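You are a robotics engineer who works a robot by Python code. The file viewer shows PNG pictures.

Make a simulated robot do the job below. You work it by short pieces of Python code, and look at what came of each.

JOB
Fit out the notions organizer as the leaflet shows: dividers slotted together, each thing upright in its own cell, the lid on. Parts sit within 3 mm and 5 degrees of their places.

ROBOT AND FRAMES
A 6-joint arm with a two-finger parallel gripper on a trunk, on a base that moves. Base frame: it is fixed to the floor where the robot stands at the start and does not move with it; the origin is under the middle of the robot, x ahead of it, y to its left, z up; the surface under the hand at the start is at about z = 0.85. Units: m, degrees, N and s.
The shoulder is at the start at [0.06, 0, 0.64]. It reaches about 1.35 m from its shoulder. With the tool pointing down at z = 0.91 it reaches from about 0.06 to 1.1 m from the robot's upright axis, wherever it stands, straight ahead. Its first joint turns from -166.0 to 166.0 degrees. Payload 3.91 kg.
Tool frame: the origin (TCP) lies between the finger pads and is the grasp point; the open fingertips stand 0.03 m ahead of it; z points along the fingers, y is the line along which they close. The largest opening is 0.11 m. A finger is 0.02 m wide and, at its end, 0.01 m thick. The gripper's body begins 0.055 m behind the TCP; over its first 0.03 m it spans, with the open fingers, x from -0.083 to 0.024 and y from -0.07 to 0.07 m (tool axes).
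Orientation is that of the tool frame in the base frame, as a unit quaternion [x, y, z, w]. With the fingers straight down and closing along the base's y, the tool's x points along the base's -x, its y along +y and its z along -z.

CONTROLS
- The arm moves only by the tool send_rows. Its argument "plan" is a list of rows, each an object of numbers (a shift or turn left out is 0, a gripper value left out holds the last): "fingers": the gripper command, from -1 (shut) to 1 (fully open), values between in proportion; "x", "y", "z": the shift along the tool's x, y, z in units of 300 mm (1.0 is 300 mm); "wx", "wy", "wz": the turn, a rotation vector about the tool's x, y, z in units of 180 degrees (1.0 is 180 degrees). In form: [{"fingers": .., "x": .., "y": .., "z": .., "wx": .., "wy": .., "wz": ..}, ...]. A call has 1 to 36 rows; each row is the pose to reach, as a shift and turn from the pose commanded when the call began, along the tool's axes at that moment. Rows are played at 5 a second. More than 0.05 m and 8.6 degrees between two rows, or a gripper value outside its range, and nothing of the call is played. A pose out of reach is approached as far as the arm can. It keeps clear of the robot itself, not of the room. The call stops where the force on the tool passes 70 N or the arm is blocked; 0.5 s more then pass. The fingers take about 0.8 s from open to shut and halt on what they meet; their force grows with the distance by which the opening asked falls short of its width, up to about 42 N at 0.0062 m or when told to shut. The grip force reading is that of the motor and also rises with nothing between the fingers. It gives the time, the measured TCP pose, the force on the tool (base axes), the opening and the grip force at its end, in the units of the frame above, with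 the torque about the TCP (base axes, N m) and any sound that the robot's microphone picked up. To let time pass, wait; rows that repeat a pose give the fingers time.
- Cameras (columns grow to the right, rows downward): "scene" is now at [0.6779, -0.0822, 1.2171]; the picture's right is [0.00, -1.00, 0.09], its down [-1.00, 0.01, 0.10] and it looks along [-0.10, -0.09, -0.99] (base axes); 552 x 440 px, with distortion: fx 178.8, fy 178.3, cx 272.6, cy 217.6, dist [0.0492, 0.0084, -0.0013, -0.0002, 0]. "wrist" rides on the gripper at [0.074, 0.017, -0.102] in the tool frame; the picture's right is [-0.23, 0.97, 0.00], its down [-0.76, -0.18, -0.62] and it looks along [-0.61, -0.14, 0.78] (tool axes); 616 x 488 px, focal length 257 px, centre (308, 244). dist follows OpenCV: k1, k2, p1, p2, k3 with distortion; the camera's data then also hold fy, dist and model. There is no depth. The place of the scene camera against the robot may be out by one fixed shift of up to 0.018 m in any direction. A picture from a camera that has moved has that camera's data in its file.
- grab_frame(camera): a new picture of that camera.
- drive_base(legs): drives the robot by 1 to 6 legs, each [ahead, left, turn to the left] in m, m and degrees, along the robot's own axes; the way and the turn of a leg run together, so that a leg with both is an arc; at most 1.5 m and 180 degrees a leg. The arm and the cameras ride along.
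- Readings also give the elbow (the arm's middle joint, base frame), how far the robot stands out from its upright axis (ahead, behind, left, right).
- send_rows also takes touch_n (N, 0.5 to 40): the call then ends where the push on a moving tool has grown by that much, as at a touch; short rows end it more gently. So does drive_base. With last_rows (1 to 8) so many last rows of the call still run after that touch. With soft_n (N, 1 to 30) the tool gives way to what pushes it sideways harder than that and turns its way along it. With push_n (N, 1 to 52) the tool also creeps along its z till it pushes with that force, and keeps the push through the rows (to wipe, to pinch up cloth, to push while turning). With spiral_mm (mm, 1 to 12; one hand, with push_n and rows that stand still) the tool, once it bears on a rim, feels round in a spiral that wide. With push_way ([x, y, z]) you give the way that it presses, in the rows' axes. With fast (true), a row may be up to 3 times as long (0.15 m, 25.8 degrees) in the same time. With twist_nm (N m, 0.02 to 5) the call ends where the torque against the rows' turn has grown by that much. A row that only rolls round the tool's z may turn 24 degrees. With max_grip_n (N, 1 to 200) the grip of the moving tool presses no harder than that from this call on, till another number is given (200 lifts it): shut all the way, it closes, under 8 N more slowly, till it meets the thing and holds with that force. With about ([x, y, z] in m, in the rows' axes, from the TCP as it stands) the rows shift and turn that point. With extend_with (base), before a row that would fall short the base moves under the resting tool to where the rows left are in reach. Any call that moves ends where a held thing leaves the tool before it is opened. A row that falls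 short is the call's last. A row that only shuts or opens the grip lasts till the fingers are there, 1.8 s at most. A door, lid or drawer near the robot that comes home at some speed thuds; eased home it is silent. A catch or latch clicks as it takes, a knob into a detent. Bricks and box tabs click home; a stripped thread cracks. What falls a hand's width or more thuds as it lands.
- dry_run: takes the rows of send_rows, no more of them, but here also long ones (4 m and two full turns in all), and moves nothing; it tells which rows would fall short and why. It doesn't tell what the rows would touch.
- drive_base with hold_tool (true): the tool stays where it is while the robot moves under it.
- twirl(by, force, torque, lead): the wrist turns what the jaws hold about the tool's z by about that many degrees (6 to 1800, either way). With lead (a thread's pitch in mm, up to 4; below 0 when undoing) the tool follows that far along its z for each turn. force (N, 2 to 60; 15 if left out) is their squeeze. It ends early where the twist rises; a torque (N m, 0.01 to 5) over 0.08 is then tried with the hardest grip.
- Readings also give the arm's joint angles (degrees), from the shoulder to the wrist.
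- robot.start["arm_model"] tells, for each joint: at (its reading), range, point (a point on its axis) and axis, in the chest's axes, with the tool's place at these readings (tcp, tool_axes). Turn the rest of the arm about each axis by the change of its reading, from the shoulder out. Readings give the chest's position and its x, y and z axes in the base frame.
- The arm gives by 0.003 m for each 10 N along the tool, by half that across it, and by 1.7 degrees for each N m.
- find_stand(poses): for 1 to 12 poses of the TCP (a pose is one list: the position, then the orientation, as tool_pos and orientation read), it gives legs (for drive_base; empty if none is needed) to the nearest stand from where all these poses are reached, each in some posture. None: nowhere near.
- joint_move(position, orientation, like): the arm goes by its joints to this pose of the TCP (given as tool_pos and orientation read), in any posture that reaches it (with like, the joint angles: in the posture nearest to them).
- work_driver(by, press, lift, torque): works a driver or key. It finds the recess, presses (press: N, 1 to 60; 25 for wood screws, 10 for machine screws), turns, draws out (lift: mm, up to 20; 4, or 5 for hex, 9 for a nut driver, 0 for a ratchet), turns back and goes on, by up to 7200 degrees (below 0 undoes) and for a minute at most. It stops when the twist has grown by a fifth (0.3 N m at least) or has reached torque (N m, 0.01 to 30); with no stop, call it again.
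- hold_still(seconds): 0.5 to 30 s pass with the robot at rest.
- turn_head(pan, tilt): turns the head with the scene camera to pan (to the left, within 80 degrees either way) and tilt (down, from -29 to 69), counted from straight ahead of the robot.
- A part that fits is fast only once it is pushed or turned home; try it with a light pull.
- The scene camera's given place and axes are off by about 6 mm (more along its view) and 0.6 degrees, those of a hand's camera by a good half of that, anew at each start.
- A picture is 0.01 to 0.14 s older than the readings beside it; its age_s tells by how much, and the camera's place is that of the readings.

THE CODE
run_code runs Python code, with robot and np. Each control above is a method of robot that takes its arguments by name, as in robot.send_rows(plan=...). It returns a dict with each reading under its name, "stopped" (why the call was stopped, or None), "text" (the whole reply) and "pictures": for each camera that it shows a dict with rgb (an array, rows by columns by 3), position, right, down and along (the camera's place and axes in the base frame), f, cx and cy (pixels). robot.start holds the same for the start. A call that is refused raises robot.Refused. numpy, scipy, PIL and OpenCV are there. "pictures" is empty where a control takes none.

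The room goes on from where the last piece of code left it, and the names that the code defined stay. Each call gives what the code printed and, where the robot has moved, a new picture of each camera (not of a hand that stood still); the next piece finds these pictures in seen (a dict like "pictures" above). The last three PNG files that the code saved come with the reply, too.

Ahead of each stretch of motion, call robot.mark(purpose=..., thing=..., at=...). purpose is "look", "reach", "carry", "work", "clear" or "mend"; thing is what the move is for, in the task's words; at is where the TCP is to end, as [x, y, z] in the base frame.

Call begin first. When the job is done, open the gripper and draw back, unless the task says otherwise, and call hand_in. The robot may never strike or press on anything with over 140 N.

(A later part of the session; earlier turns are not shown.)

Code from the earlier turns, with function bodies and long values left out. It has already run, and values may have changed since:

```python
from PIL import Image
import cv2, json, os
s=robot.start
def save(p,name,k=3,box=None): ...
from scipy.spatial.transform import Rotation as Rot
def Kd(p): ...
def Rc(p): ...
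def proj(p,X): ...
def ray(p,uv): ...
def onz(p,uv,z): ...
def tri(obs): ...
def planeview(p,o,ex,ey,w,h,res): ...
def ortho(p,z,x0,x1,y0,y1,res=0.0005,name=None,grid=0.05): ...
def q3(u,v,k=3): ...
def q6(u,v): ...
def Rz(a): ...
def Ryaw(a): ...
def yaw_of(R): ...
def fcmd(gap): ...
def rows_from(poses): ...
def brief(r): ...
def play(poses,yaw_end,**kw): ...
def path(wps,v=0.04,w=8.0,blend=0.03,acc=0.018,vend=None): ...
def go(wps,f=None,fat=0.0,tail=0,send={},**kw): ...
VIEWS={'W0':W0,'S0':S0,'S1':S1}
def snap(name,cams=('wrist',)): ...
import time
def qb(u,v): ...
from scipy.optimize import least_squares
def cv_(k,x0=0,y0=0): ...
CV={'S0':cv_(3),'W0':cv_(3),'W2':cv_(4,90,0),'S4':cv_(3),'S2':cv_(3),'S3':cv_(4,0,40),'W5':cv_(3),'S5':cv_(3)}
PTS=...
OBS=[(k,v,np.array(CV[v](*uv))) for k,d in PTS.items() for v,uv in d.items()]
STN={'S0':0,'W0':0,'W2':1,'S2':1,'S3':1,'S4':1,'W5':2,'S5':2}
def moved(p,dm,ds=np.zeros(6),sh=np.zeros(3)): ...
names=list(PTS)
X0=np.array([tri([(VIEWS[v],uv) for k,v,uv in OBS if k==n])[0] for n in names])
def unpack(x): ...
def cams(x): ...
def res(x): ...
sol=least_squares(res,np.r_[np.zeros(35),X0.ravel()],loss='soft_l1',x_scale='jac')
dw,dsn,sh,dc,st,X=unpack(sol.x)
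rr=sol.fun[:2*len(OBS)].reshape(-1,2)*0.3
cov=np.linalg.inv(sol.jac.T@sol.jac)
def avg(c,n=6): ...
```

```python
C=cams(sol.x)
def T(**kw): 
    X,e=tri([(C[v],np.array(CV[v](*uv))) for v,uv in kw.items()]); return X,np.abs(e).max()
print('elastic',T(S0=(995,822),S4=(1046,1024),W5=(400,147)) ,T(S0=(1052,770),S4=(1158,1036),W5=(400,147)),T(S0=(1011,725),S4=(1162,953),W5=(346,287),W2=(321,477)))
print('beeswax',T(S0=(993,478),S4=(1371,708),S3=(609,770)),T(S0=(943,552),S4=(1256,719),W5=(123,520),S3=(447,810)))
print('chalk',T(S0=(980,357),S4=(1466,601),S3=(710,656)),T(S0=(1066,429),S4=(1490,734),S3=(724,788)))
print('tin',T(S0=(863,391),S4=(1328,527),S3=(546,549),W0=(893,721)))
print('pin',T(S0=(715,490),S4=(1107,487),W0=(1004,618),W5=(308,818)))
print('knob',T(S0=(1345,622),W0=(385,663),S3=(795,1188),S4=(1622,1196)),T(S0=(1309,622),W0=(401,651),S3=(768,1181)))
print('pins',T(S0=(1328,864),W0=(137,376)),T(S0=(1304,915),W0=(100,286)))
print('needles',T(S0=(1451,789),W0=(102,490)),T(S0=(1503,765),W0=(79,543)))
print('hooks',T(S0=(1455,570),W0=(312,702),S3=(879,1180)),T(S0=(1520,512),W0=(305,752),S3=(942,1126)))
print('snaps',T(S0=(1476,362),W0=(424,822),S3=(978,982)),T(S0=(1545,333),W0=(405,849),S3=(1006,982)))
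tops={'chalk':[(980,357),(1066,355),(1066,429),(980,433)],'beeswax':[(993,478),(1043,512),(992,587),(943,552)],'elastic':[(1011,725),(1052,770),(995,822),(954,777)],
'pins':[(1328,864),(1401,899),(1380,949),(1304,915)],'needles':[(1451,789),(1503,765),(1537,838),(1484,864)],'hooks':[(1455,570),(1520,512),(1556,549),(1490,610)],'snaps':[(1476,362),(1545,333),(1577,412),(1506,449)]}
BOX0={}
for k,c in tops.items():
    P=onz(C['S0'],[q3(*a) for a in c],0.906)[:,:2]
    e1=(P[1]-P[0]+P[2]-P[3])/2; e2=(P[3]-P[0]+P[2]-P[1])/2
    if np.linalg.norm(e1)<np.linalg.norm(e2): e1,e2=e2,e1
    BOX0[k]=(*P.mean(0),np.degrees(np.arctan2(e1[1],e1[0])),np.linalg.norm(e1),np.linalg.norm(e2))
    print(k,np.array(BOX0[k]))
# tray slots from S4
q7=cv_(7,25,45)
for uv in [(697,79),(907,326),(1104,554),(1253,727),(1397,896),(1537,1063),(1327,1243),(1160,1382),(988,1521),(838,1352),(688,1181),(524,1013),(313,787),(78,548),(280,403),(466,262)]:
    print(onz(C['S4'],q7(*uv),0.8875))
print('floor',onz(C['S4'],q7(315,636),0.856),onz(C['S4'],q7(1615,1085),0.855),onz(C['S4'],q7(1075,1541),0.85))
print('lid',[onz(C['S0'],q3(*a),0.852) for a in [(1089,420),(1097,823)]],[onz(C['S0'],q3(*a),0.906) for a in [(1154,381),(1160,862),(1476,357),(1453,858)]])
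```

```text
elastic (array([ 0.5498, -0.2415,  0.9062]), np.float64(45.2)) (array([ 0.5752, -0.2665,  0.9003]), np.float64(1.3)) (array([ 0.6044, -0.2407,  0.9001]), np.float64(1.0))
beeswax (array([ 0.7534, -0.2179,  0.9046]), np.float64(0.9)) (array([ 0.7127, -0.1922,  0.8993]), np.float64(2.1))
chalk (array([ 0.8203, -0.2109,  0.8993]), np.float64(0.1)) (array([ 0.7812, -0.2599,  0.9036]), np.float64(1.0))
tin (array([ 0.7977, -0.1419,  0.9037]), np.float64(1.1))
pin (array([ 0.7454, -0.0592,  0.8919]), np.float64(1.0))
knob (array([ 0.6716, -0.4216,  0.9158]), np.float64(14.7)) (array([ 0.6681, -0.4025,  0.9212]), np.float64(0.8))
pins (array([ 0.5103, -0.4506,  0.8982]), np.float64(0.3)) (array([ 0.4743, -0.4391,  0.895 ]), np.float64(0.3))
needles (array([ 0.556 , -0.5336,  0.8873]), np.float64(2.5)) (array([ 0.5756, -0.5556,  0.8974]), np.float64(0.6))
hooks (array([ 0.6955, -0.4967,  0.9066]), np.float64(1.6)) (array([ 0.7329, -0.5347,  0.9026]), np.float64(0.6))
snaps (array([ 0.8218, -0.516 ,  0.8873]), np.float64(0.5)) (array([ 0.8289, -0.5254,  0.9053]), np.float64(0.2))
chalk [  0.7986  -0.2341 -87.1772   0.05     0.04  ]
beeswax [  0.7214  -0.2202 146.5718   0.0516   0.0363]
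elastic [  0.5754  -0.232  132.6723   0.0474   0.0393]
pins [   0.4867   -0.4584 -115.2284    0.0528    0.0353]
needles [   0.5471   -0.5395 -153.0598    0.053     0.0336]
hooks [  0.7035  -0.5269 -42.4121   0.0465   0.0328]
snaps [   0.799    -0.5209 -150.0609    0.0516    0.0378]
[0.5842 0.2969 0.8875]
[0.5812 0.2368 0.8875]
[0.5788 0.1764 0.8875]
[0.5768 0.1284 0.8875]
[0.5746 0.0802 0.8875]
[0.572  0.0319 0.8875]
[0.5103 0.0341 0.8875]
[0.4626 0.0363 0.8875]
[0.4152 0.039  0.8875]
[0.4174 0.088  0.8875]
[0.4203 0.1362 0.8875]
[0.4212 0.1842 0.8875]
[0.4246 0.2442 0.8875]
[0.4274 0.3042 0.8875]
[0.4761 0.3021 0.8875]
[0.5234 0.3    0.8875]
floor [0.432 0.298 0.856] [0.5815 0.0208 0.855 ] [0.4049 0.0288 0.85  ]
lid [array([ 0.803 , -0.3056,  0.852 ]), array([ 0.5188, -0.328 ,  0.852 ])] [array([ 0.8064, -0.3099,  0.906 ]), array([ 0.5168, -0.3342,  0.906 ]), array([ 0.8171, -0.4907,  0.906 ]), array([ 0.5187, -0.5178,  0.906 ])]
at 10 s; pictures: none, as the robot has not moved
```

```python
lib=r'''
import numpy as np, cv2
from scipy.ndimage import map_coordinates, gaussian_filter
from scipy.spatial.transform import Rotation as Rot
from PIL import Image, ImageDraw
def rz(a):
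    a=np.radians(a);c,s=np.cos(a),np.sin(a); return np.array([[c,-s,0],[s,c,0],[0,0,1.]])
def rv(w):
    w=np.asarray(w,float);t=np.linalg.norm(w)
    K=np.array([[0,-w[2],w[1]],[w[2],0,-w[0]],[-w[1],w[0],0]])
    if t<1e-9: return np.eye(3)+K
    return np.eye(3)+np.sin(t)/t*K+(1-np.cos(t))/t/t*K@K
# primitive: (kind 0 box / 1 cylinder, centre, R, half sizes, object name, use edges)
def bx(o,R,lo,hi,name,use=True,kind=0):
    lo=np.array(lo,float);hi=np.array(hi,float)
    return (kind,o+R@((lo+hi)/2),R,np.abs(hi-lo)/2,name,use)
def cast(prims,o,D):
    n=len(D);T=np.full(n,9.);I=np.full(n,-1);N=np.zeros((n,3))
    for i,(k,c,R,h,nm,use) in enumerate(prims):
        oc=c-o;al=D@oc
        m=np.where(oc@oc-al*al<=h@h+1e-8)[0]
        if not len(m): continue
        ol=-oc@R;d=D[m]@R;d[np.abs(d)<1e-12]=1e-12
        if k==0:
            t1=(-h-ol)/d;t2=(h-ol)/d;tn=np.minimum(t1,t2);tf=np.maximum(t1,t2).min(1)
            ax=tn.argmax(1);t=tn.max(1);ok=(t<tf)&(t>0.004)&(t<T[m])
            nl=np.zeros((len(m),3));nl[np.arange(len(m)),ax]=-np.sign(d[np.arange(len(m)),ax])
        else:
            a=d[:,0]**2+d[:,1]**2;b=ol[0]*d[:,0]+ol[1]*d[:,1];cc=ol[0]**2+ol[1]**2-h[0]**2
            q=b*b-a*cc;sq=np.sqrt(np.maximum(q,0));s1=(-b-sq)/a;s2=(-b+sq)/a
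            z1=(-h[2]-ol[2])/d[:,2];z2=(h[2]-ol[2])/d[:,2];zn=np.minimum(z1,z2);zf=np.maximum(z1,z2)
            t=np.maximum(s1,zn);ok=(q>0)&(t<np.minimum(s2,zf))&(t>0.004)&(t<T[m])
            P=ol+d*t[:,None];nl=np.c_[P[:,:2]/h[0],np.zeros(len(m))]
            cap=zn>s1;nl[cap]=0;nl[cap,2]=-np.sign(d[cap,2])
        mm=m[ok];T[mm]=t[ok];I[mm]=i;N[mm]=nl[ok]@R.T
    return T,I,N
EDG=[(a,s1,s2) for a in range(3) for s1 in(-1,1) for s2 in(-1,1)]
def samples(prims,cam,proj,step=3.0,only=None):
    I=[];S=[];Tn=[]
    for i,(k,c,R,h,nm,use) in enumerate(prims):
        if not use or (only is not None and nm not in only): continue
        dist=max(np.linalg.norm(c-cam['position'])-0.5*np.linalg.norm(h),0.04);ds=dist/cam['f']*step
        if k==0:
            for a,s1,s2 in EDG:
                if use=='top' and (a==2 or s2<0): continue
                n=int(min(200,max(1,2*h[a]/ds)));t=(np.arange(n)+0.5)/n*2-1
                s=np.zeros((n,3));s[:,a]=t;o=[j for j in range(3) if j!=a];s[:,o[0]]=s1;s[:,o[1]]=s2
                I+=[i]*n;S.append(s);Tn.append(np.tile(R[:,a],(n,1)))
        else:
            n=int(min(200,max(12,6.28*h[0]/ds)));t=np.arange(n)/n*2*np.pi
            for z in ((1,) if use=='top' else (1,-1)):
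                I+=[i]*n;S.append(np.c_[np.cos(t),np.sin(t),np.full(n,z)]);Tn.append(np.c_[-np.sin(t),np.cos(t),0*t]@R.T)
            if use!='top':
                ol=(cam['position']-c)@R;dd=np.hypot(ol[0],ol[1])
                if dd>h[0]*1.05:
                    for sg in(-1,1):
                        a=np.arctan2(ol[1],ol[0])+sg*np.arccos(h[0]/dd);n=int(min(100,max(1,2*h[2]/ds)));z=(np.arange(n)+0.5)/n*2-1
                        I+=[i]*n;S.append(np.c_[np.full(n,np.cos(a)),np.full(n,np.sin(a)),z]);Tn.append(np.tile(R[:,2],(n,1)))
    if not I: return np.zeros(0,int),np.zeros((0,3)),np.zeros((0,3))
    return np.array(I),np.concatenate(S),np.concatenate(Tn)
def points(prims,I,S):
    Cc=np.array([p[1] for p in prims]);R=np.array([p[2] for p in prims]);H=np.array([p[3] for p in prims])
    return Cc[I]+np.einsum('nij,nj->ni',R[I],H[I]*S)
def measure(prims,cam,img,mask,proj,ray,rng=2.0,step=3.0,only=None,iso=2.0,gmin=6):
    I,S,Tn=samples(prims,cam,proj,step,only)
    if not len(I): return None
    X=points(prims,I,S);uv=proj(cam,X);Hh,Ww=img.shape[:2]
    dirs=X-cam['position'];dist=np.linalg.norm(dirs,axis=1)
    ok=(uv[:,0]>4)&(uv[:,0]<Ww-5)&(uv[:,1]>4)&(uv[:,1]<Hh-5)&((dirs@cam['along'])/dist>0.35)&((dirs@cam['along'])>0.012)
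    I,S,Tn,X,uv,dirs,dist=[a[ok] for a in(I,S,Tn,X,uv,dirs,dist)]
    if mask is not None and len(I):
        ok=mask[uv[:,1].round().astype(int),uv[:,0].round().astype(int)]==0
        I,S,Tn,X,uv,dirs,dist=[a[ok] for a in(I,S,Tn,X,uv,dirs,dist)]
    if not len(I): return None
    T,_,_=cast(prims,cam['position'],dirs/dist[:,None]);ok=T>dist-0.0004
    I,S,Tn,X,uv,dist=[a[ok] for a in(I,S,Tn,X,uv,dist)]
    if not len(I): return None
    t=proj(cam,X+Tn*1e-4)-uv;t/=np.linalg.norm(t,axis=1,keepdims=True)+1e-12;nn=np.c_[-t[:,1],t[:,0]]
    names=[p[4] for p in prims]+['none'];oid=np.array([names.index(a) for a in names])
    def hit(a,b=0):
        D=ray(cam,uv+nn*a+t*b);T,J,N=cast(prims,cam['position'],D);return oid[J],N,cam['position']+D*T[:,None]
    def same(A,B): return (A[0]==B[0])&((A[0]==len(prims))|(((A[1]*B[1]).sum(1)>0.7)&(np.abs(((A[2]-B[2])*(A[1]+B[1])/2).sum(1))<0.0007)))
    a1,b1=hit(0.25),hit(-0.25)
    ok=~same(a1,b1)&same(a1,hit(iso))&same(b1,hit(-iso))&same(a1,hit(0.8,1.0))&same(a1,hit(0.8,-1.0))&same(b1,hit(-0.8,1.0))&same(b1,hit(-0.8,-1.0))
    occ=np.array([p[4]=='finger' for p in prims]+[False])
    if only is None or 'finger' not in only: ok&=~occ[a1[0]]&~occ[b1[0]]
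    I,S,uv,nn,t,dist=[a[ok] for a in(I,S,uv,nn,t,dist)]
    if not len(I): return None
    o=np.arange(-rng-1.25,rng+1.26,0.25);pr=0
    for b in(-0.8,0,0.8):
        Q=uv[:,None]+nn[:,None]*o[None,:,None]+t[:,None]*b
        pr=pr+np.stack([map_coordinates(img[...,c],[Q[...,1],Q[...,0]],order=3,prefilter=False,mode='nearest') for c in range(3)],-1)/3
    g=np.linalg.norm(pr[:,4:]-pr[:,:-4],axis=-1);oo=o[2:-2]
    pk=np.zeros_like(g,bool);pk[:,1:-1]=(g[:,1:-1]>=g[:,2:])&(g[:,1:-1]>g[:,:-2])
    sc=np.where(pk,g*np.exp(-0.5*(oo/(rng*0.8))**2),0);j=np.clip(sc.argmax(1),1,len(oo)-2);a=np.arange(len(j))
    g0,gm,gp=g[a,j],g[a,j-1],g[a,j+1];d=oo[j]+0.25*0.5*(gm-gp)/(gm-2*g0+gp-1e-9)
    ok=(sc[a,j]>0)&(g0>gmin)&(np.abs(d)<rng)
    w=np.clip(g0/40,0.25,1)
    return dict(I=I[ok],S=S[ok],n=nn[ok],uv=(uv+nn*d[:,None])[ok],w=w[ok],d=d[ok],dist=dist[ok])
'''
open('edgelib.py','w').write(lib)
import importlib,sys; sys.path.insert(0,os.getcwd())
import edgelib as E; importlib.reload(E)
from edgelib import bx,rz,rv
from scipy.ndimage import spline_filter, gaussian_filter
I3=np.eye(3)
# ---- parameters: value, prior mean, prior sigma
PV={};PM={};PS={}
def par(k,v,sg): PV[k]=float(v);PM[k]=float(v);PS[k]=float(sg)
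def parv(k,v,sg):
    for i,(a,b) in enumerate(zip(v,np.broadcast_to(sg,len(v)))): par(f'{k}.{i}',a,b)
def gv(P,k,n): return np.array([P[f'{k}.{i}'] for i in range(n)])
par('zt',0.85,0.003);par('zm',0.852,0.003)
parv('mat',[0.4162,-0.0388,4.75,0.405],[.005,.005,1,.005])
parv('tray',[0.4997,0.168,-92.6],[.005,.005,1])   # local x: left to right, local y: away from the robot
for k,v,sg in [('Li',.260,.002),('Wi',.152,.002),('tl',.004,.0005),('tw',.0035,.001),('ztop',.8875,.002),('zf',.856,.003),('bm',.006,.002),('zb',.855,.002),('sw',.005,.001),
  ('u0',-.072,.001),('u1',-.012,.001),('u2',.036,.001),('u3',.084,.001),('v0',-.030,.001),('v1',.018,.001),('Ll',.2675,.002),('Ls',.1595,.002),('td',.004,.0005),('hd',.031,.002),('dsw',.005,.001),('sd',.0155,.002),
  ('hL',.098,.004),('hS',.056,.004),('hh',.010,.003),('hw',.006,.002),('hl',.007,.002),('rs',.0185,.002),('rsl',.0155,.002),('hs',.054,.002),('bl',.05,.003),('bw',.038,.003),('hb',.051,.004),('rt',.025,.002),('ht',.052,.004),('rp',.025,.002),('hp',.038,.004)]: par(k,v,sg)
XD=dict(zip(names,X))
DIV={'l2':('L',1),'l1':('L',-1),'d4':('S',1),'d3':('S',-1),'d2':('S',1),'d1':('S',-1)}  # sign: local +x towards -y
for k,(ty,sg) in DIV.items():
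    c=(XD[k+'L']+XD[k+'R'])/2; parv(k,[c[0],c[1],4.75-90*sg],[.004,.004,1])
SP=['yellow','orange','green','purple','blue','red']
for k in SP: parv(k,XD[k][:2],.005)
for k,b in BOX0.items(): parv(k,[b[0]+(b[0]-0.68)*0.01,b[1]+(b[1]+0.09)*0.01,b[2]],[.006,.006,4])
parv('tin',[0.7977,-0.1419],.005);parv('cush',[0.7454,-0.0592],.005)
WHERE={k:'mat' for k in list(DIV)+SP+list(BOX0)+['tin','cush']}
def tray_frame(P): t=gv(P,'tray',3); return np.array([t[0],t[1],0]),rz(t[2])
def tray_prims(P):
    o,R=tray_frame(P);a,b,tl,tw,zt,zf,sw=P['Li']/2,P['Wi']/2,P['tl'],P['tw'],P['ztop'],P['zf'],P['sw']/2;L=[]
    A,B=a+tl+tw,b+tl+tw
    L.append(bx(o,R,[-A-P['bm'],-B-P['bm'],P['zt']],[A+P['bm'],B+P['bm'],P['zb']],'tray'))
    L.append(bx(o,R,[-a-tl,-b-tl,P['zt']],[a+tl,b+tl,zf],'floor',False))
    us=[-a-sw]+[P[f'u{i}'] for i in range(4)]+[a+sw];vs=[-b-sw,P['v0'],P['v1'],b+sw]
    for g in(-1,1):
        L.append(bx(o,R,[-A,g*(b+tl),P['zb']],[A,g*B,zt],'tray'));L.append(bx(o,R,[g*(a+tl),-B,P['zb']],[g*A,B,zt],'tray'))
        for i in range(5): L.append(bx(o,R,[us[i]+sw,g*b,zf],[us[i+1]-sw,g*(b+tl),zt],'tray'))
        for i in range(3): L.append(bx(o,R,[g*a,vs[i]+sw,zf],[g*(a+tl),vs[i+1]-sw,zt],'tray'))
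    return L
def div_prims(P,k,o,R):
    """origin: middle of the bottom edge; local x along; wide cells at -x (long) or +x (short)"""
    t,h,sw,sd=P['td']/2,P['hd'],P['dsw']/2,P['sd'];L=[]
    if DIV[k][0]=='L':
        a=P['Ll']/2;us=[-a-sw]+[P[f'u{i}'] for i in range(4)]+[a+sw]
        L.append(bx(o,R,[-a,-t,0],[a,t,h-sd],k))
        for i in range(5): L.append(bx(o,R,[us[i]+sw,-t,h-sd],[us[i+1]-sw,t,h],k))
    else:
        a=P['Ls']/2;us=[-a-sw,P['v0'],P['v1'],a+sw]
        L.append(bx(o,R,[-a,-t,sd],[a,t,h],k))
        for i in range(3): L.append(bx(o,R,[us[i]+sw,-t,0],[us[i+1]-sw,t,sd],k))
    return L
def thing_prims(P,k,o,R):
    if k in DIV: return div_prims(P,k,o,R)
    if k in SP:
        r,h,r2=P['rs'],P['hs'],P['rsl']
        return [bx(o,R,[-r,-r,h-.004],[r,r,h],k,False,1),bx(o,R,[-r2,-r2,h-.004],[r2,r2,h+.0003],k+'_lab','top',1),bx(o,R,[-r+.001,-r+.001,0],[r-.001,r-.001,h-.004],k,False,1)]
    if k=='tin': r=P['rt']; return [bx(o,R,[-r,-r,0],[r,r,P['ht']],k,True,1)]
    if k=='cush': r=P['rp']; return [bx(o,R,[-r,-r,0],[r,r,P['hp']],k,True,1),bx(o,R,[-r*.8,-r*.8,P['hp']],[r*.8,r*.8,P['hp']+.008],k,False,1)]
    l,w,h=P.get(k+'_l',P['bl'])/2,P.get(k+'_w',P['bw'])/2,P.get(k+'_h',P['hb'])
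    return [bx(o,R,[-l,-w,0],[l,w,h],k)]
def mat_pose(P,k): return np.array([P[k+'.0'],P[k+'.1'],P['zm']]),rz(P.get(k+'.2',0))
def finger_prims(tp,Rt,gap):
    L=[]
    for g in(-1,1):
        L.append(bx(tp,Rt,[-.0115,g*(gap/2-.0005),-.06],[.0115,g*(gap/2+.012),.032],'finger',False))
        L.append(bx(tp,Rt,[-.014,g*(gap/2+.002),-.06],[.014,g*(gap/2+.021),.006],'finger',False))
    return L
def scene_prims(P,view):
    m=gv(P,'mat',4);o=np.array([m[0],m[1],0]);R=rz(m[2])
    L=[bx(o,R,[-.04,-.6,.8],[.46,.5,P['zt']],'table',False),bx(o,R,[0,-.54,P['zt']+.0015],[m[3],0,P['zm']],'mat','top'),bx(o,R,[-.008,-.548,P['zt']],[m[3]+.008,.008,P['zm']-.0002],'board',False)]
    L+=tray_prims(P)
    for k in DIV:
        o,R=mat_pose(P,k);d=P['hL'] if DIV[k][0]=='L' else P['hS']
        for g in(-1,1):
            for g2 in(-1,1): L.append(bx(o,R,[g*d-P['hl'],g2*.0026,0],[g*d+P['hl'],g2*(.0026+P['hw']),P['hh']],'holder',False))
    for k,w in view['where'].items():
        if w=='mat': L+=thing_prims(P,k,*mat_pose(P,k))
        elif w=='hand':
            tp,Rt=station(P,view['st']);g=gv(P,view['grip'],6);R0_=GRIP0[view['grip']]
            L+=thing_prims(P,k,tp+Rt@g[:3],Rt@rv(g[3:])@R0_)
        elif w=='tray':
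            o,R=tray_frame(P);g=gv(P,'in_'+k,4)
            L+=thing_prims(P,k,o+R@np.array([g[0],g[1],P['zf']+g[3]]),R@rz(g[2]))
    if view['name'][0]=='W': L+=finger_prims(*station(P,view['st']),view['gap'])
    return L
GRIP0={}
# ---- cameras
WN_t=np.array([0.074,0.017,-0.1016]);WN_R=Rot.from_matrix([Rot.from_quat(VIEWS[n]['quat']).as_matrix().T@Rc(VIEWS[n]) for n in('W0','W2','W5')]).mean().as_matrix()
SN_t=np.array([-0.1092,0,-0.0163]);SN_R=np.array([[0,1,0],[-1,0,0],[0,0,1.]])
STA={}
def add_station(st,views):
    """mean of the tool reading and the hand poses implied by the cameras' given places"""
    v0=VIEWS[views[0]];Rs=[Rot.from_quat(v0['quat']).as_matrix()];cs=[]
    for n in views:
        t,R=(WN_t,WN_R) if n[0]=='W' else (SN_t,SN_R)
        Rs.append(Rc(VIEWS[n])@R.T);cs.append((VIEWS[n]['position'],t))
    R=Rot.from_matrix(Rs).mean().as_matrix();ps=[v0['tool_pos']]+[c-R@t for c,t in cs]
    STA[st]=(np.mean(ps,0),R);parv('st'+st,np.zeros(6),np.r_[[.0006]*3,[.001]*3]/np.sqrt(len(ps)))
    return np.array(ps)
def station(P,st):
    d=gv(P,'st'+st,6);p,R=STA[st];return p+d[:3],rv(d[3:])@R
parv('dw',dw,np.r_[[0.003]*3,[0.005]*3]);parv('ds',dsn,np.r_[[0.008]*3,[0.01]*3]);parv('sh',sh,.012)
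for k in list(PM):
    if k[:3] in('dw.','ds.','sh.'): PM[k]=0.0
par('wc',-0.3,.4);par('sc',-0.3,.4);par('wf',0,.003);par('sf',0,.003)
def camera(P,view):
    n=view['name'];tp,Rt=station(P,view['st']);W=n[0]=='W'
    if 'rel' in view:
        d=gv(P,'hd'+n,6);t=view['rel'][0]+d[:3];R=rv(d[3:])@view['rel'][1]
    else: t,R=(WN_t,WN_R) if W else (SN_t,SN_R)
    dm=gv(P,'dw' if W else 'ds',6);R=Rt@R;c=tp+Rt@t+R@dm[:3];R=R@rv(dm[3:])
    if not W: c=c+gv(P,'sh',3)
    q={k:view[k] for k in('f','cx','cy','fy','dist') if k in view};dc=P['wc' if W else 'sc'];df=1+P['wf' if W else 'sf']
    q['cx']+=dc;q['cy']+=dc;q['f']*=df
    if 'fy' in q: q['fy']*=df
    q.update(position=c,right=R[:,0],down=R[:,1],along=R[:,2]);return q
WMASK=np.zeros((488,616),np.uint8)
cv2.fillPoly(WMASK,[np.array([(0,487),(20,470),(84,372),(106,325),(120,300),(505,243),(535,240),(560,265),(572,315),(615,360),(615,487)])],1)
def prep(n,st,grip=None):
    v=VIEWS[n];v['name']=n;v['st']=st;v['where']=dict(WHERE);v['grip']=grip
    im=v.get('avg',v['rgb']).astype(np.float32)
    v['img']=np.stack([spline_filter(gaussian_filter(im[...,c],0.5),3) for c in range(3)],-1)
VIEWS['W0']['gap']=0.11
print(add_station('0',['W0']),add_station('2',['W2','S4']),add_station('5',['W5','S5']))
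for n,st in dict(W0='0',S0='0',S1='0',W2='2',S2='2',S3='2',S4='2',W5='5',S5='5').items():
    prep(n,st)
    if n in('S0','S1','S2','S3'):
        p,R=STA[st];VIEWS[n]['rel']=(R.T@(VIEWS[n]['position']-p),R.T@Rc(VIEWS[n]));parv('hd'+n,np.zeros(6),np.r_[[.0007]*3,[.0015]*3])
def meas(n,P=None,**kw):
    P=P or PV;v=VIEWS[n]
    return E.measure(scene_prims(P,v),camera(P,v),v['img'],WMASK if n[0]=='W' else None,proj,ray,**kw)
def resid(P,n,m):
    v=VIEWS[n];uv=proj(camera(P,v),E.points(scene_prims(P,v),m['I'],m['S']))
    return ((uv-m['uv'])*m['n']).sum(1)
def fit(views,free,rngs=(2.5,1.5,1.2),sig=0.5,verbose=True,**kw):
    free=[k for k in PV if any(k==f or k.startswith(f+'.') for f in free)]
    sg=np.array([PS[k] for k in free]);mu=np.array([PM[k] for k in free])
    for rng in rngs:
        M={n:meas(n,rng=rng,**kw) for n in views};M={n:m for n,m in M.items() if m and len(m['I'])}
        J={};r0={}
        for n,m in M.items():
            r0[n]=resid(PV,n,m);Jn=np.zeros((len(r0[n]),len(free)));v=VIEWS[n]
            for j,k in enumerate(free):
                if k.startswith('st') and k.split('.')[0]!='st'+v['st']: continue
                if k.startswith('hdS') and k.split('.')[0]!='hd'+n: continue
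                P=dict(PV);P[k]+=sg[j]*1e-2;Jn[:,j]=(resid(P,n,m)-r0[n])/1e-2
            J[n]=Jn
        Ja=np.concatenate(list(J.values()));ra=np.concatenate(list(r0.values()));wa=np.concatenate([m['w'] for m in M.values()])
        x0=(np.array([PV[k] for k in free])-mu)/sg;dx=np.zeros(len(free))
        for it in range(15):
            e=ra+Ja@dx;w=wa/(1+(e/(0.2*rng))**2)/sig**2
            A=Ja.T@(Ja*w[:,None])+np.eye(len(free));dx=-np.linalg.solve(A,Ja.T@(w*ra)+x0)
        for j,k in enumerate(free): PV[k]+=dx[j]*sg[j]
    global COV,LASTM
    COV=dict(zip(free,np.sqrt(np.diag(np.linalg.inv(A)))*sg));LASTM=M
    if verbose: print({n:(len(m['I']),round(float(np.median(np.abs(resid(PV,n,m)))*1.48),2)) for n,m in M.items()})
def show(n,name,k=3,box=None,pts=True):
    v=VIEWS[n];im=Image.fromarray(v['rgb']);box=box or (0,0,im.width,im.height);im=im.crop(box);im=np.array(im.resize((im.width*k,im.height*k),Image.LANCZOS))
    pr=scene_prims(PV,v);cam=camera(PV,v);I,S,_=E.samples(pr,cam,proj,step=1.5);Xp=E.points(pr,I,S);d=Xp-cam['position'];ds=np.linalg.norm(d,axis=1)
    Tt,_,_=E.cast(pr,cam['position'],d/ds[:,None]);ok=(Tt>ds-4e-4)&(d@cam['along']/ds>.3)
    for u in (proj(cam,Xp[ok])-box[:2]+0.5)*k-0.5: 
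        if abs(u).max()<5000: cv2.circle(im,(int(round(u[0])),int(round(u[1]))),1,(0,255,255),-1)
    Image.fromarray(im).save(name)
def pp(*ks):
    for f in ks: print(f,' '.join(f"{PV[k]:.4f}(±{COV.get(k,0):.4f})" for k in PV if k==f or k.startswith(f+'.')))
t0=time.time();show('S5','a.png');show('W2','b.png');show('S0','c.png');print(time.time()-t0)
```

```text
[[ 0.5796 -0.0728  1.2032]
 [ 0.5793 -0.0719  1.2028]] [[ 0.5084 -0.0969  1.1501]
 [ 0.5085 -0.097   1.1514]
 [ 0.5081 -0.0972  1.1506]] [[ 0.4617 -0.1764  1.0298]
 [ 0.4624 -0.176   1.0289]
 [ 0.4617 -0.1759  1.0296]]
3.2099967002868652
at 10 s; pictures: a.png, b.png, c.png
```

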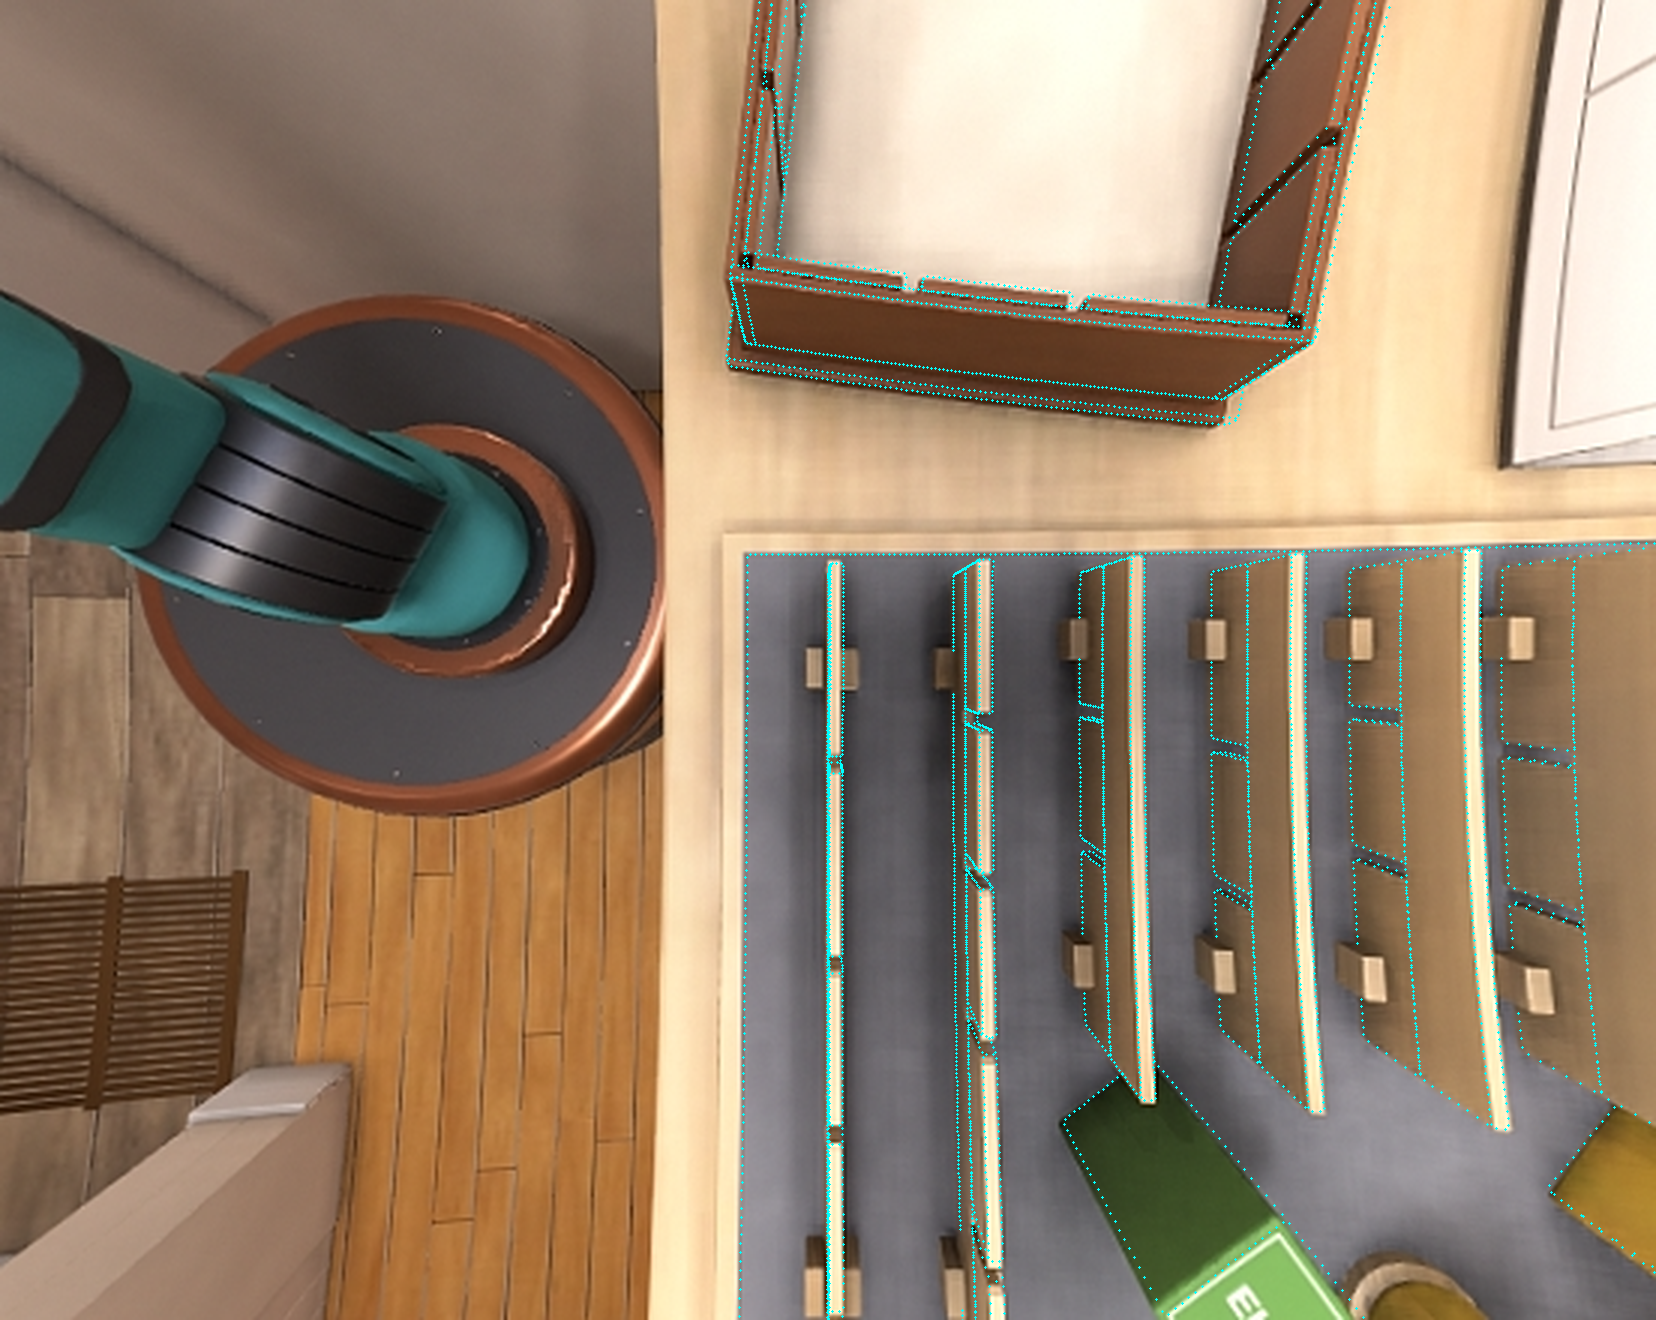

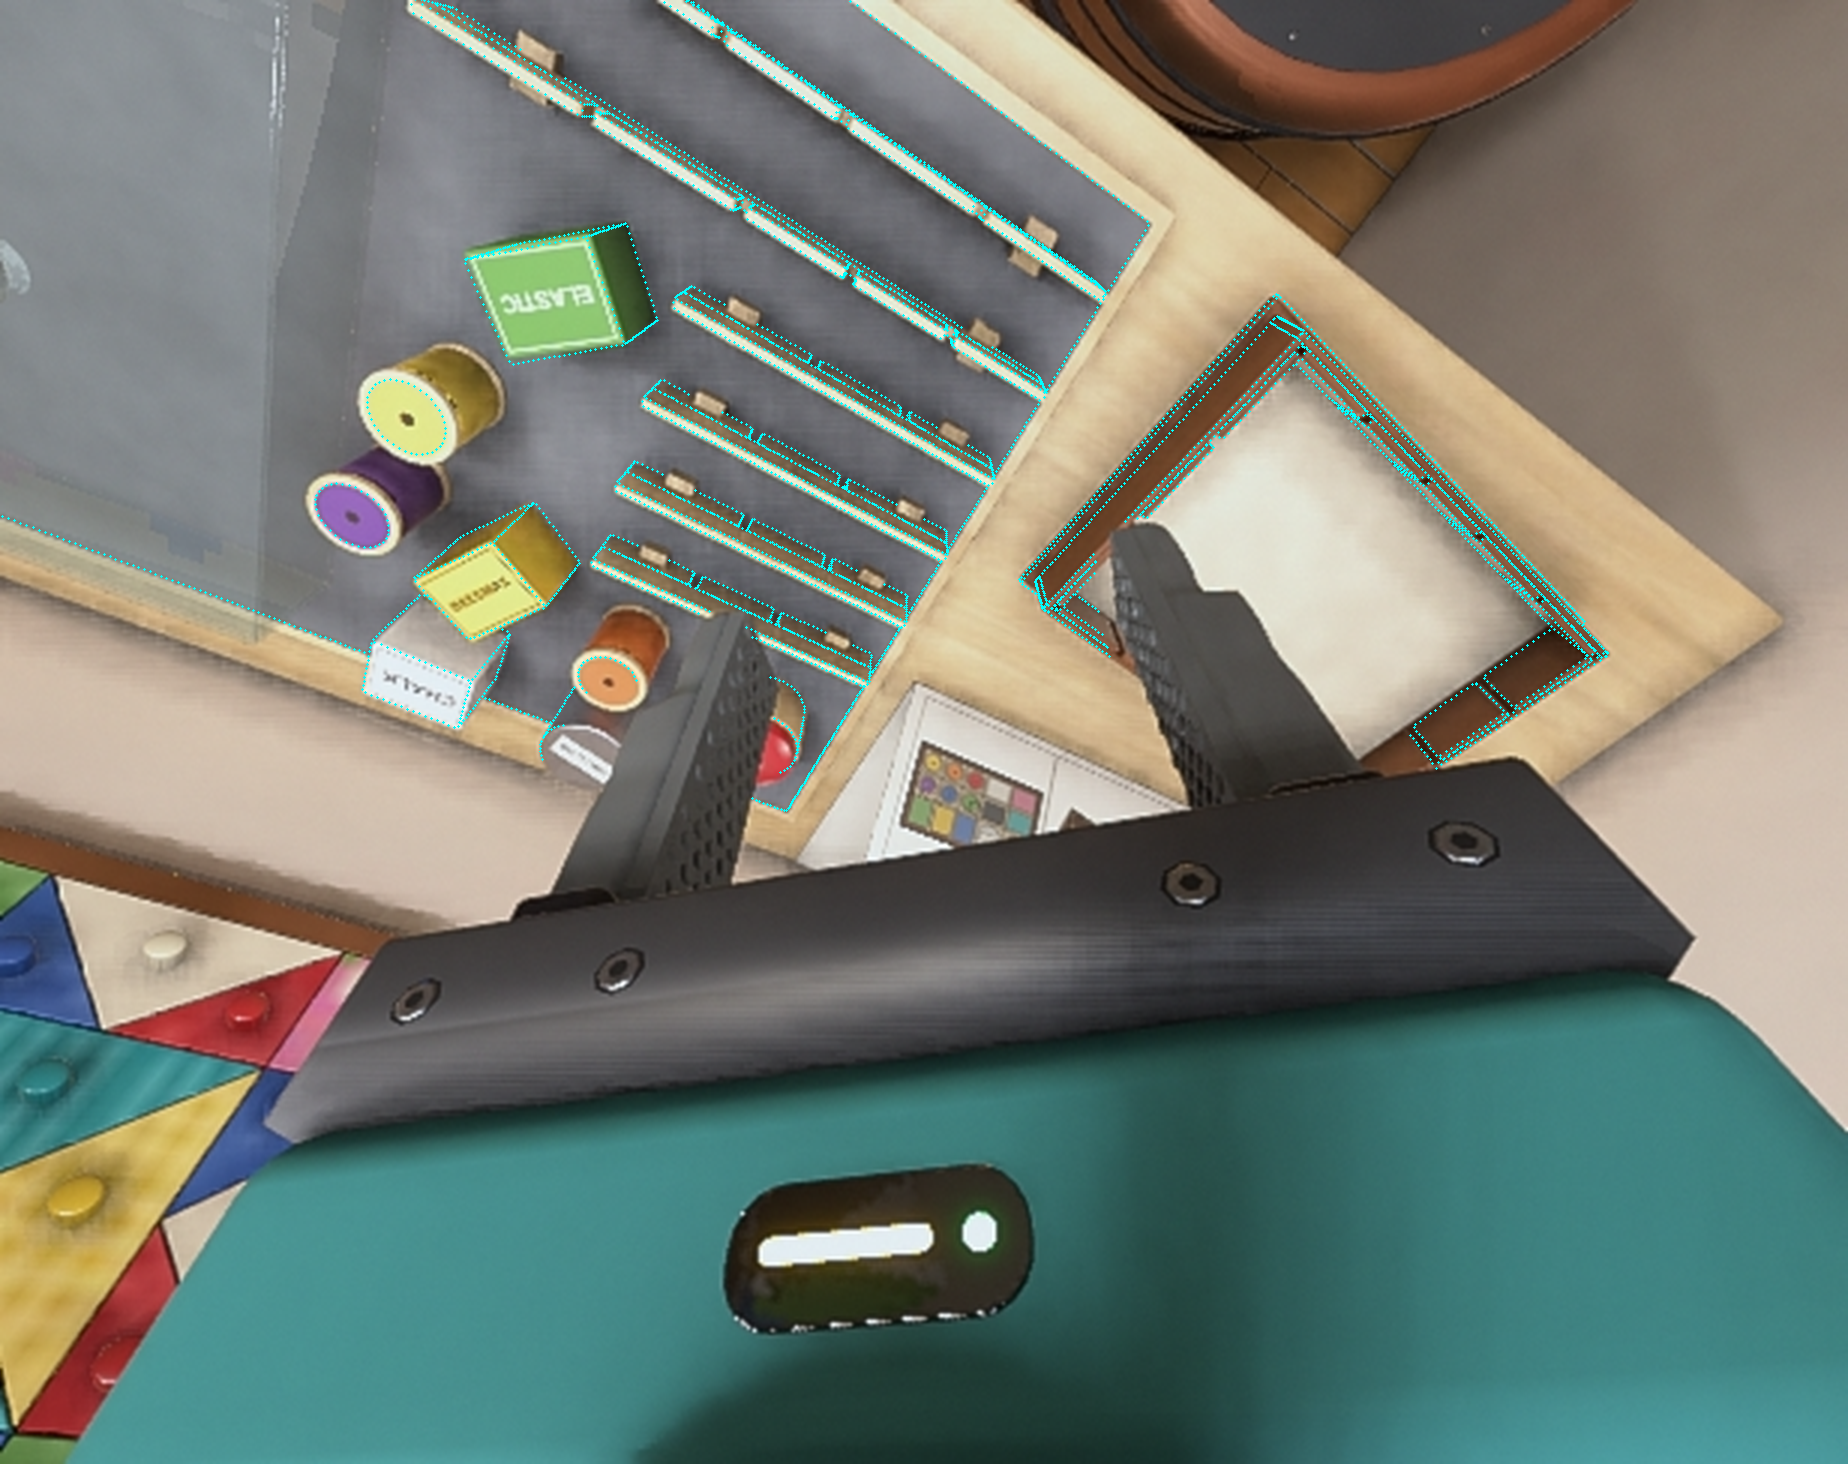

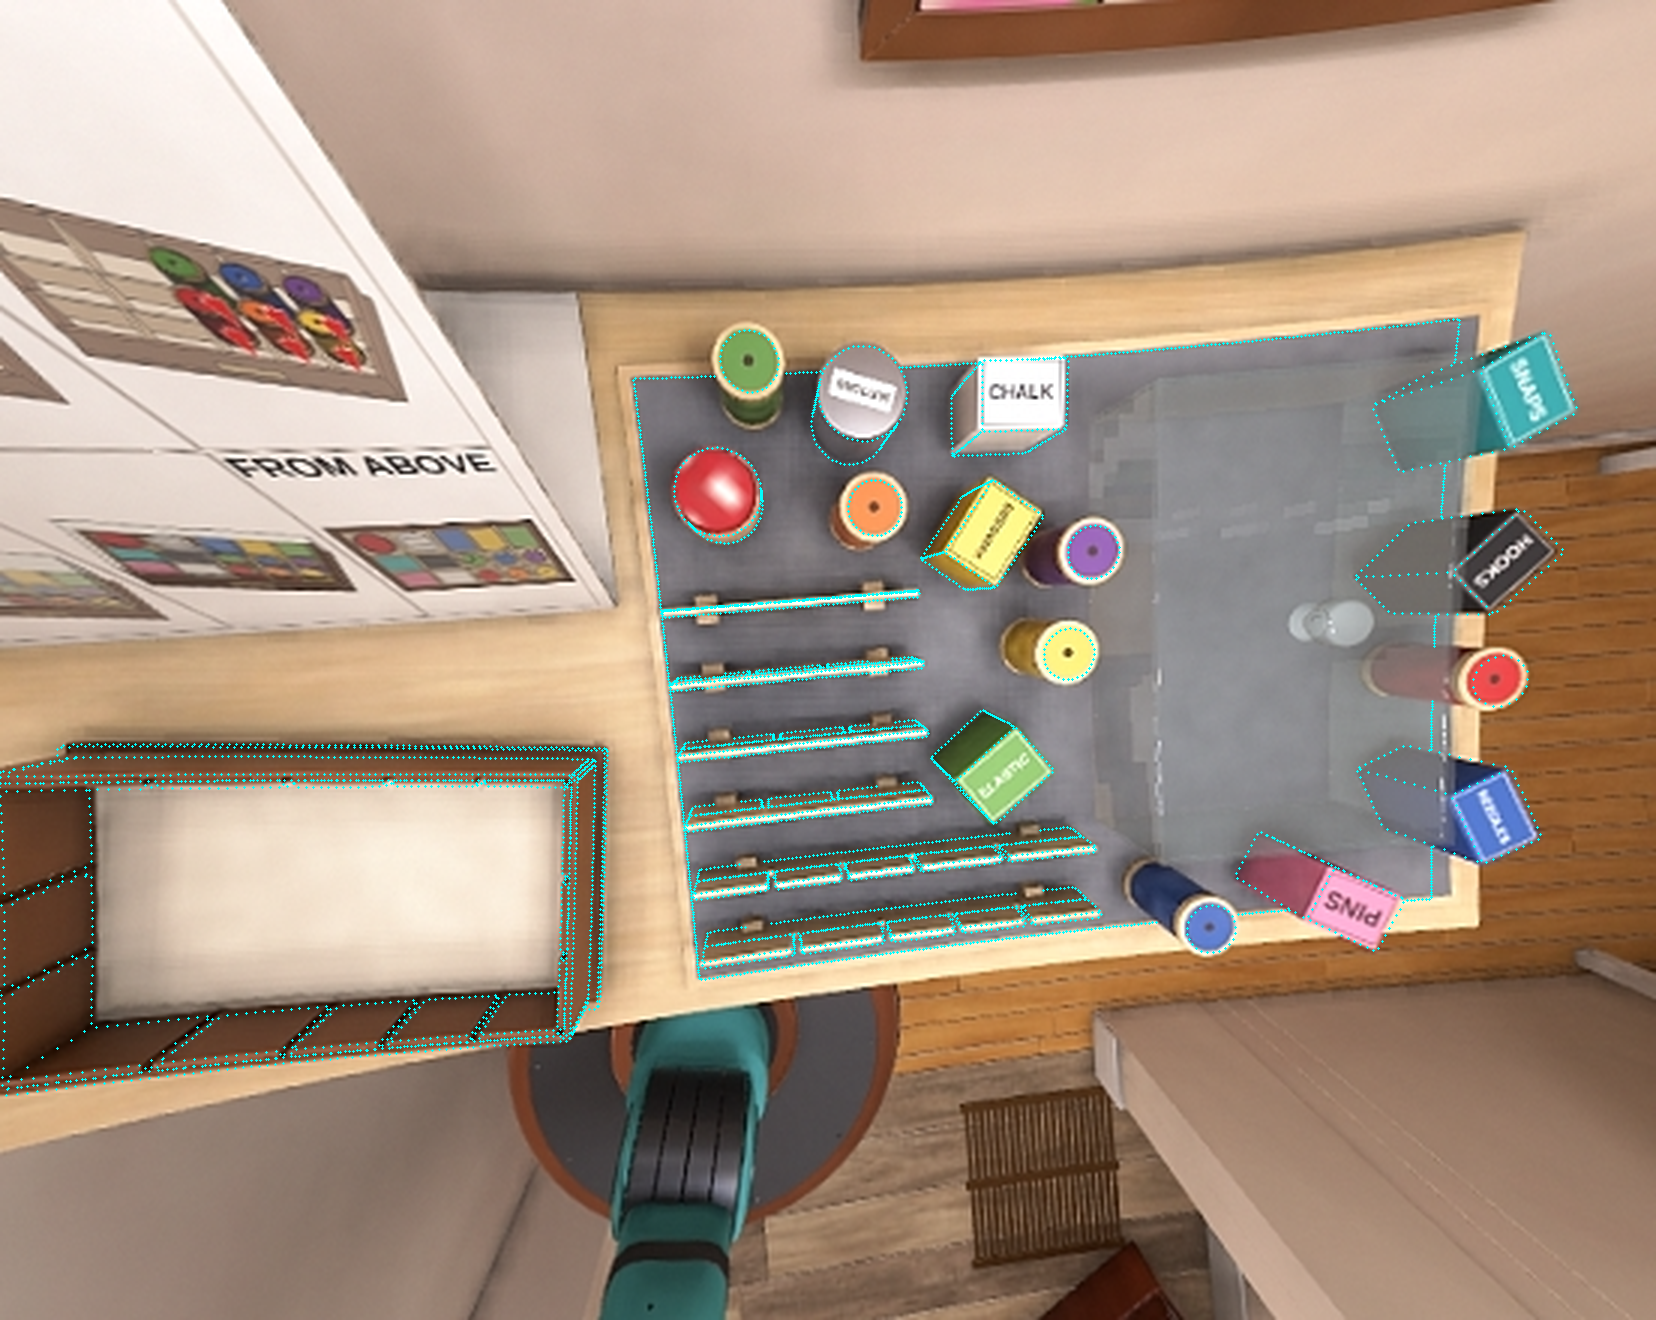

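```python
src=open('edgelib.py').read()
src=src.replace("    w=np.clip(g0/40,0.25,1)\n","    w=np.clip(g0/40,0.25,1)\n    lum=pr.mean(-1);hi=lum[a,np.clip(j+2+5,0,len(o)-1)];lo=lum[a,np.clip(j+2-5,0,len(o)-1)];con=(hi-lo)/(hi+lo+1e-6)\n")
src=src.replace("dist=dist[ok])","dist=dist[ok],con=con[ok])")
open('edgelib.py','w').write(src); importlib.reload(E)
par('wb',0,.5);par('sb',0,.5)
def resid(P,n,m):
    v=VIEWS[n];uv=proj(camera(P,v),E.points(scene_prims(P,v),m['I'],m['S']))
    return ((uv-m['uv'])*m['n']).sum(1)-P['wb' if n[0]=='W' else 'sb']*m['con']
def scene_prims(P,view):
    m=gv(P,'mat',4);o=np.array([m[0],m[1],0]);R=rz(m[2])
    L=[bx(o,R,[-.04,-.6,.8],[.46,.5,P['zt']],'table',False),bx(o,R,[0,-P['matl'],P['zt']+.0015],[m[3],0,P['zm']],'mat','top'),bx(o,R,[-.008,-.56,P['zt']],[m[3]+.008,.008,P['zm']-.0002],'board',False)]
    L+=tray_prims(P)
    for k in DIV:
        o,R=mat_pose(P,k);d=P['hL'] if DIV[k][0]=='L' else P['hS']
        for g in(-1,1):
            for g2 in(-1,1): L.append(bx(o,R,[g*d-P['hl'],g2*.0026,0],[g*d+P['hl'],g2*(.0026+P['hw']),P['hh']],'holder',False))
    for k,w in view['where'].items():
        if w=='mat': L+=thing_prims(P,k,*mat_pose(P,k))
        elif w=='hand':
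            tp,Rt=station(P,view['st']);g=gv(P,view['grip'],6);R0_=GRIP0[view['grip']]
            L+=thing_prims(P,k,tp+Rt@g[:3],Rt@rv(g[3:])@R0_)
        elif w=='tray':
            o,R=tray_frame(P);g=gv(P,'in_'+k,4)
            L+=thing_prims(P,k,o+R@np.array([g[0],g[1],P['zf']+g[3]]),R@rz(g[2]))
    if view['name'][0]=='W': L+=finger_prims(*station(P,view['st']),view['gap'])
    return L
par('matl',.553,.005)
ALLV=['W0','S0','S1','W2','S2','S3','S4','W5','S5']
ALLP=sorted({k.split('.')[0] for k in PV}-{'hL','hS','hh','hw','hl','rs'})
t0=time.time();fit(ALLV,ALLP,rngs=(2.5,2,1.5,1.2));print(time.time()-t0)
pp(*ALLP)
```

```text
Traceback (most recent call last):
  File "code15", line 5, in <module>
    open('edgelib.py','w').write(src); importlib.reload(E)
                                       ~~~~~~~~~~~~~~~~^^^
ImportError: module edgelib not in sys.modules
at 10 s; pictures: none, as the robot has not moved
```

```python
import types
def loadE():
    global E
    ns={};exec(open('edgelib.py').read(),ns);E=types.SimpleNamespace(**{k:v for k,v in ns.items() if not k.startswith('__')})
loadE()
par('wb',0,.5);par('sb',0,.5)
def resid(P,n,m):
    v=VIEWS[n];uv=proj(camera(P,v),E.points(scene_prims(P,v),m['I'],m['S']))
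    return ((uv-m['uv'])*m['n']).sum(1)-P['wb' if n[0]=='W' else 'sb']*m['con']
def scene_prims(P,view):
    m=gv(P,'mat',4);o=np.array([m[0],m[1],0]);R=rz(m[2])
    L=[bx(o,R,[-.04,-.6,.8],[.46,.5,P['zt']],'table',False),bx(o,R,[0,-P['matl'],P['zt']+.0015],[m[3],0,P['zm']],'mat','top'),bx(o,R,[-.008,-.56,P['zt']],[m[3]+.008,.008,P['zm']-.0002],'board',False)]
    L+=tray_prims(P)
    for k in DIV:
        o,R=mat_pose(P,k);d=P['hL'] if DIV[k][0]=='L' else P['hS']
        for g in(-1,1):
            for g2 in(-1,1): L.append(bx(o,R,[g*d-P['hl'],g2*.0026,0],[g*d+P['hl'],g2*(.0026+P['hw']),P['hh']],'holder',False))
    for k,w in view['where'].items():
        if w=='mat': L+=thing_prims(P,k,*mat_pose(P,k))
        elif w=='hand':
            tp,Rt=station(P,view['st']);g=gv(P,view['grip'],6);R0_=GRIP0[view['grip']]
            L+=thing_prims(P,k,tp+Rt@g[:3],Rt@rv(g[3:])@R0_)
        elif w=='tray':
            o,R=tray_frame(P);g=gv(P,'in_'+k,4)
            L+=thing_prims(P,k,o+R@np.array([g[0],g[1],P['zf']+g[3]]),R@rz(g[2]))
    if view['name'][0]=='W': L+=finger_prims(*station(P,view['st']),view['gap'])
    return L
par('matl',.553,.005)
ALLV=['W0','S0','S1','W2','S2','S3','S4','W5','S5']
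ALLP=sorted({k.split('.')[0] for k in PV}-{'hL','hS','hh','hw','hl','rs'})
t0=time.time();fit(ALLV,ALLP,rngs=(2.5,2,1.5,1.2));print(time.time()-t0)
pp(*ALLP)
```

```text
{'W0': (1378, 0.15), 'S0': (1252, 0.22), 'S1': (310, 0.15), 'W2': (1253, 0.12), 'S2': (338, 0.12), 'S3': (422, 0.14), 'S4': (1619, 0.1), 'W5': (1153, 0.11), 'S5': (1426, 0.19)}
12.240235328674316
Li 0.2607(±0.0005)
Ll 0.2673(±0.0006)
Ls 0.1592(±0.0003)
Wi 0.1525(±0.0003)
beeswax 0.7225(±0.0005) -0.2226(±0.0004) 149.0465(±0.2042)
bl 0.0503(±0.0001)
blue 0.4751(±0.0005) -0.3674(±0.0007)
bm 0.0054(±0.0001)
bw 0.0384(±0.0001)
chalk 0.8010(±0.0006) -0.2355(±0.0005) -88.4940(±0.2978)
cush 0.7445(±0.0005) -0.0597(±0.0004)
d1 0.6803(±0.0004) -0.1044(±0.0004) 94.8334(±0.0824)
d2 0.6353(±0.0004) -0.1081(±0.0004) -85.1467(±0.0736)
d3 0.5904(±0.0004) -0.1119(±0.0004) 94.8154(±0.0722)
d4 0.5455(±0.0003) -0.1157(±0.0004) -85.1795(±0.0713)
ds -0.0036(±0.0004) -0.0049(±0.0005) -0.0003(±0.0006) 0.0041(±0.0005) 0.0029(±0.0005) -0.0031(±0.0010)
dsw 0.0047(±0.0001)
dw -0.0020(±0.0004) -0.0006(±0.0008) -0.0020(±0.0010) 0.0064(±0.0007) 0.0050(±0.0008) 0.0026(±0.0008)
elastic 0.5732(±0.0004) -0.2353(±0.0004) 130.4314(±0.1558)
green 0.8105(±0.0006) -0.0799(±0.0005)
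hb 0.0492(±0.0001)
hd 0.0318(±0.0001)
hdS0 -0.0000(±0.0003) 0.0001(±0.0003) -0.0005(±0.0002) 0.0005(±0.0005) 0.0003(±0.0007) 0.0002(±0.0003)
hdS1 -0.0001(±0.0004) -0.0000(±0.0005) -0.0002(±0.0004) -0.0003(±0.0010) 0.0002(±0.0011) 0.0001(±0.0007)
hdS2 -0.0000(±0.0004) -0.0001(±0.0005) 0.0004(±0.0004) -0.0009(±0.0011) -0.0010(±0.0011) -0.0001(±0.0007)
hdS3 -0.0003(±0.0004) 0.0001(±0.0005) -0.0003(±0.0004) -0.0006(±0.0009) -0.0002(±0.0011) 0.0004(±0.0008)
hooks 0.7032(±0.0006) -0.5316(±0.0009) -43.1471(±0.7126)
hp 0.0404(±0.0003)
hs 0.0539(±0.0002)
ht 0.0508(±0.0003)
l1 0.5052(±0.0004) -0.1744(±0.0004) 94.8034(±0.0636)
l2 0.4602(±0.0004) -0.1783(±0.0004) -85.1535(±0.0656)
mat 0.4163(±0.0005) -0.0391(±0.0005) 4.8233(±0.0612) 0.4050(±0.0008)
matl 0.5553(±0.0011)
needles 0.5437(±0.0006) -0.5461(±0.0009) -151.5997(±0.7500)
orange 0.7353(±0.0005) -0.1501(±0.0004)
pins 0.4838(±0.0005) -0.4628(±0.0007) -112.4810(±0.4813)
purple 0.7110(±0.0006) -0.2812(±0.0005)
red 0.6320(±0.0050) -0.5324(±0.0050)
rp 0.0246(±0.0001)
rsl 0.0159(±0.0001)
rt 0.0251(±0.0001)
sb 0.0532(±0.0419)
sc -0.2388(±0.0901)
sd 0.0163(±0.0003)
sf -0.0001(±0.0008)
sh -0.0028(±0.0002) -0.0122(±0.0001) 0.0023(±0.0014)
snaps 0.8003(±0.0007) -0.5283(±0.0009) -148.8228(±0.6830)
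st0 0.0000(±0.0003) 0.0003(±0.0003) -0.0004(±0.0003) 0.0005(±0.0005) 0.0003(±0.0006) 0.0004(±0.0004)
st2 0.0000(±0.0002) -0.0002(±0.0002) 0.0000(±0.0002) -0.0002(±0.0004) 0.0003(±0.0004) 0.0005(±0.0004)
st5 -0.0001(±0.0003) 0.0001(±0.0003) 0.0002(±0.0003) 0.0006(±0.0005) -0.0003(±0.0004) -0.0008(±0.0004)
sw 0.0048(±0.0002)
td 0.0040(±0.0000)
tin 0.7989(±0.0006) -0.1428(±0.0004)
tl 0.0042(±0.0002)
tray 0.5001(±0.0005) 0.1667(±0.0007) -92.5858(±0.0629)
tw 0.0035(±0.0002)
u0 -0.0722(±0.0002)
u1 -0.0120(±0.0002)
u2 0.0360(±0.0002)
u3 0.0841(±0.0002)
v0 -0.0301(±0.0001)
v1 0.0181(±0.0001)
wb 0.3597(±0.0488)
wc -0.4098(±0.1199)
wf 0.0007(±0.0009)
yellow 0.6505(±0.0004) -0.2697(±0.0004)
zb 0.8535(±0.0010)
zf 0.8534(±0.0010)
zm 0.8538(±0.0010)
zt 0.8490(±0.0010)
ztop 0.8892(±0.0010)
at 10 s; pictures: none, as the robot has not moved
```

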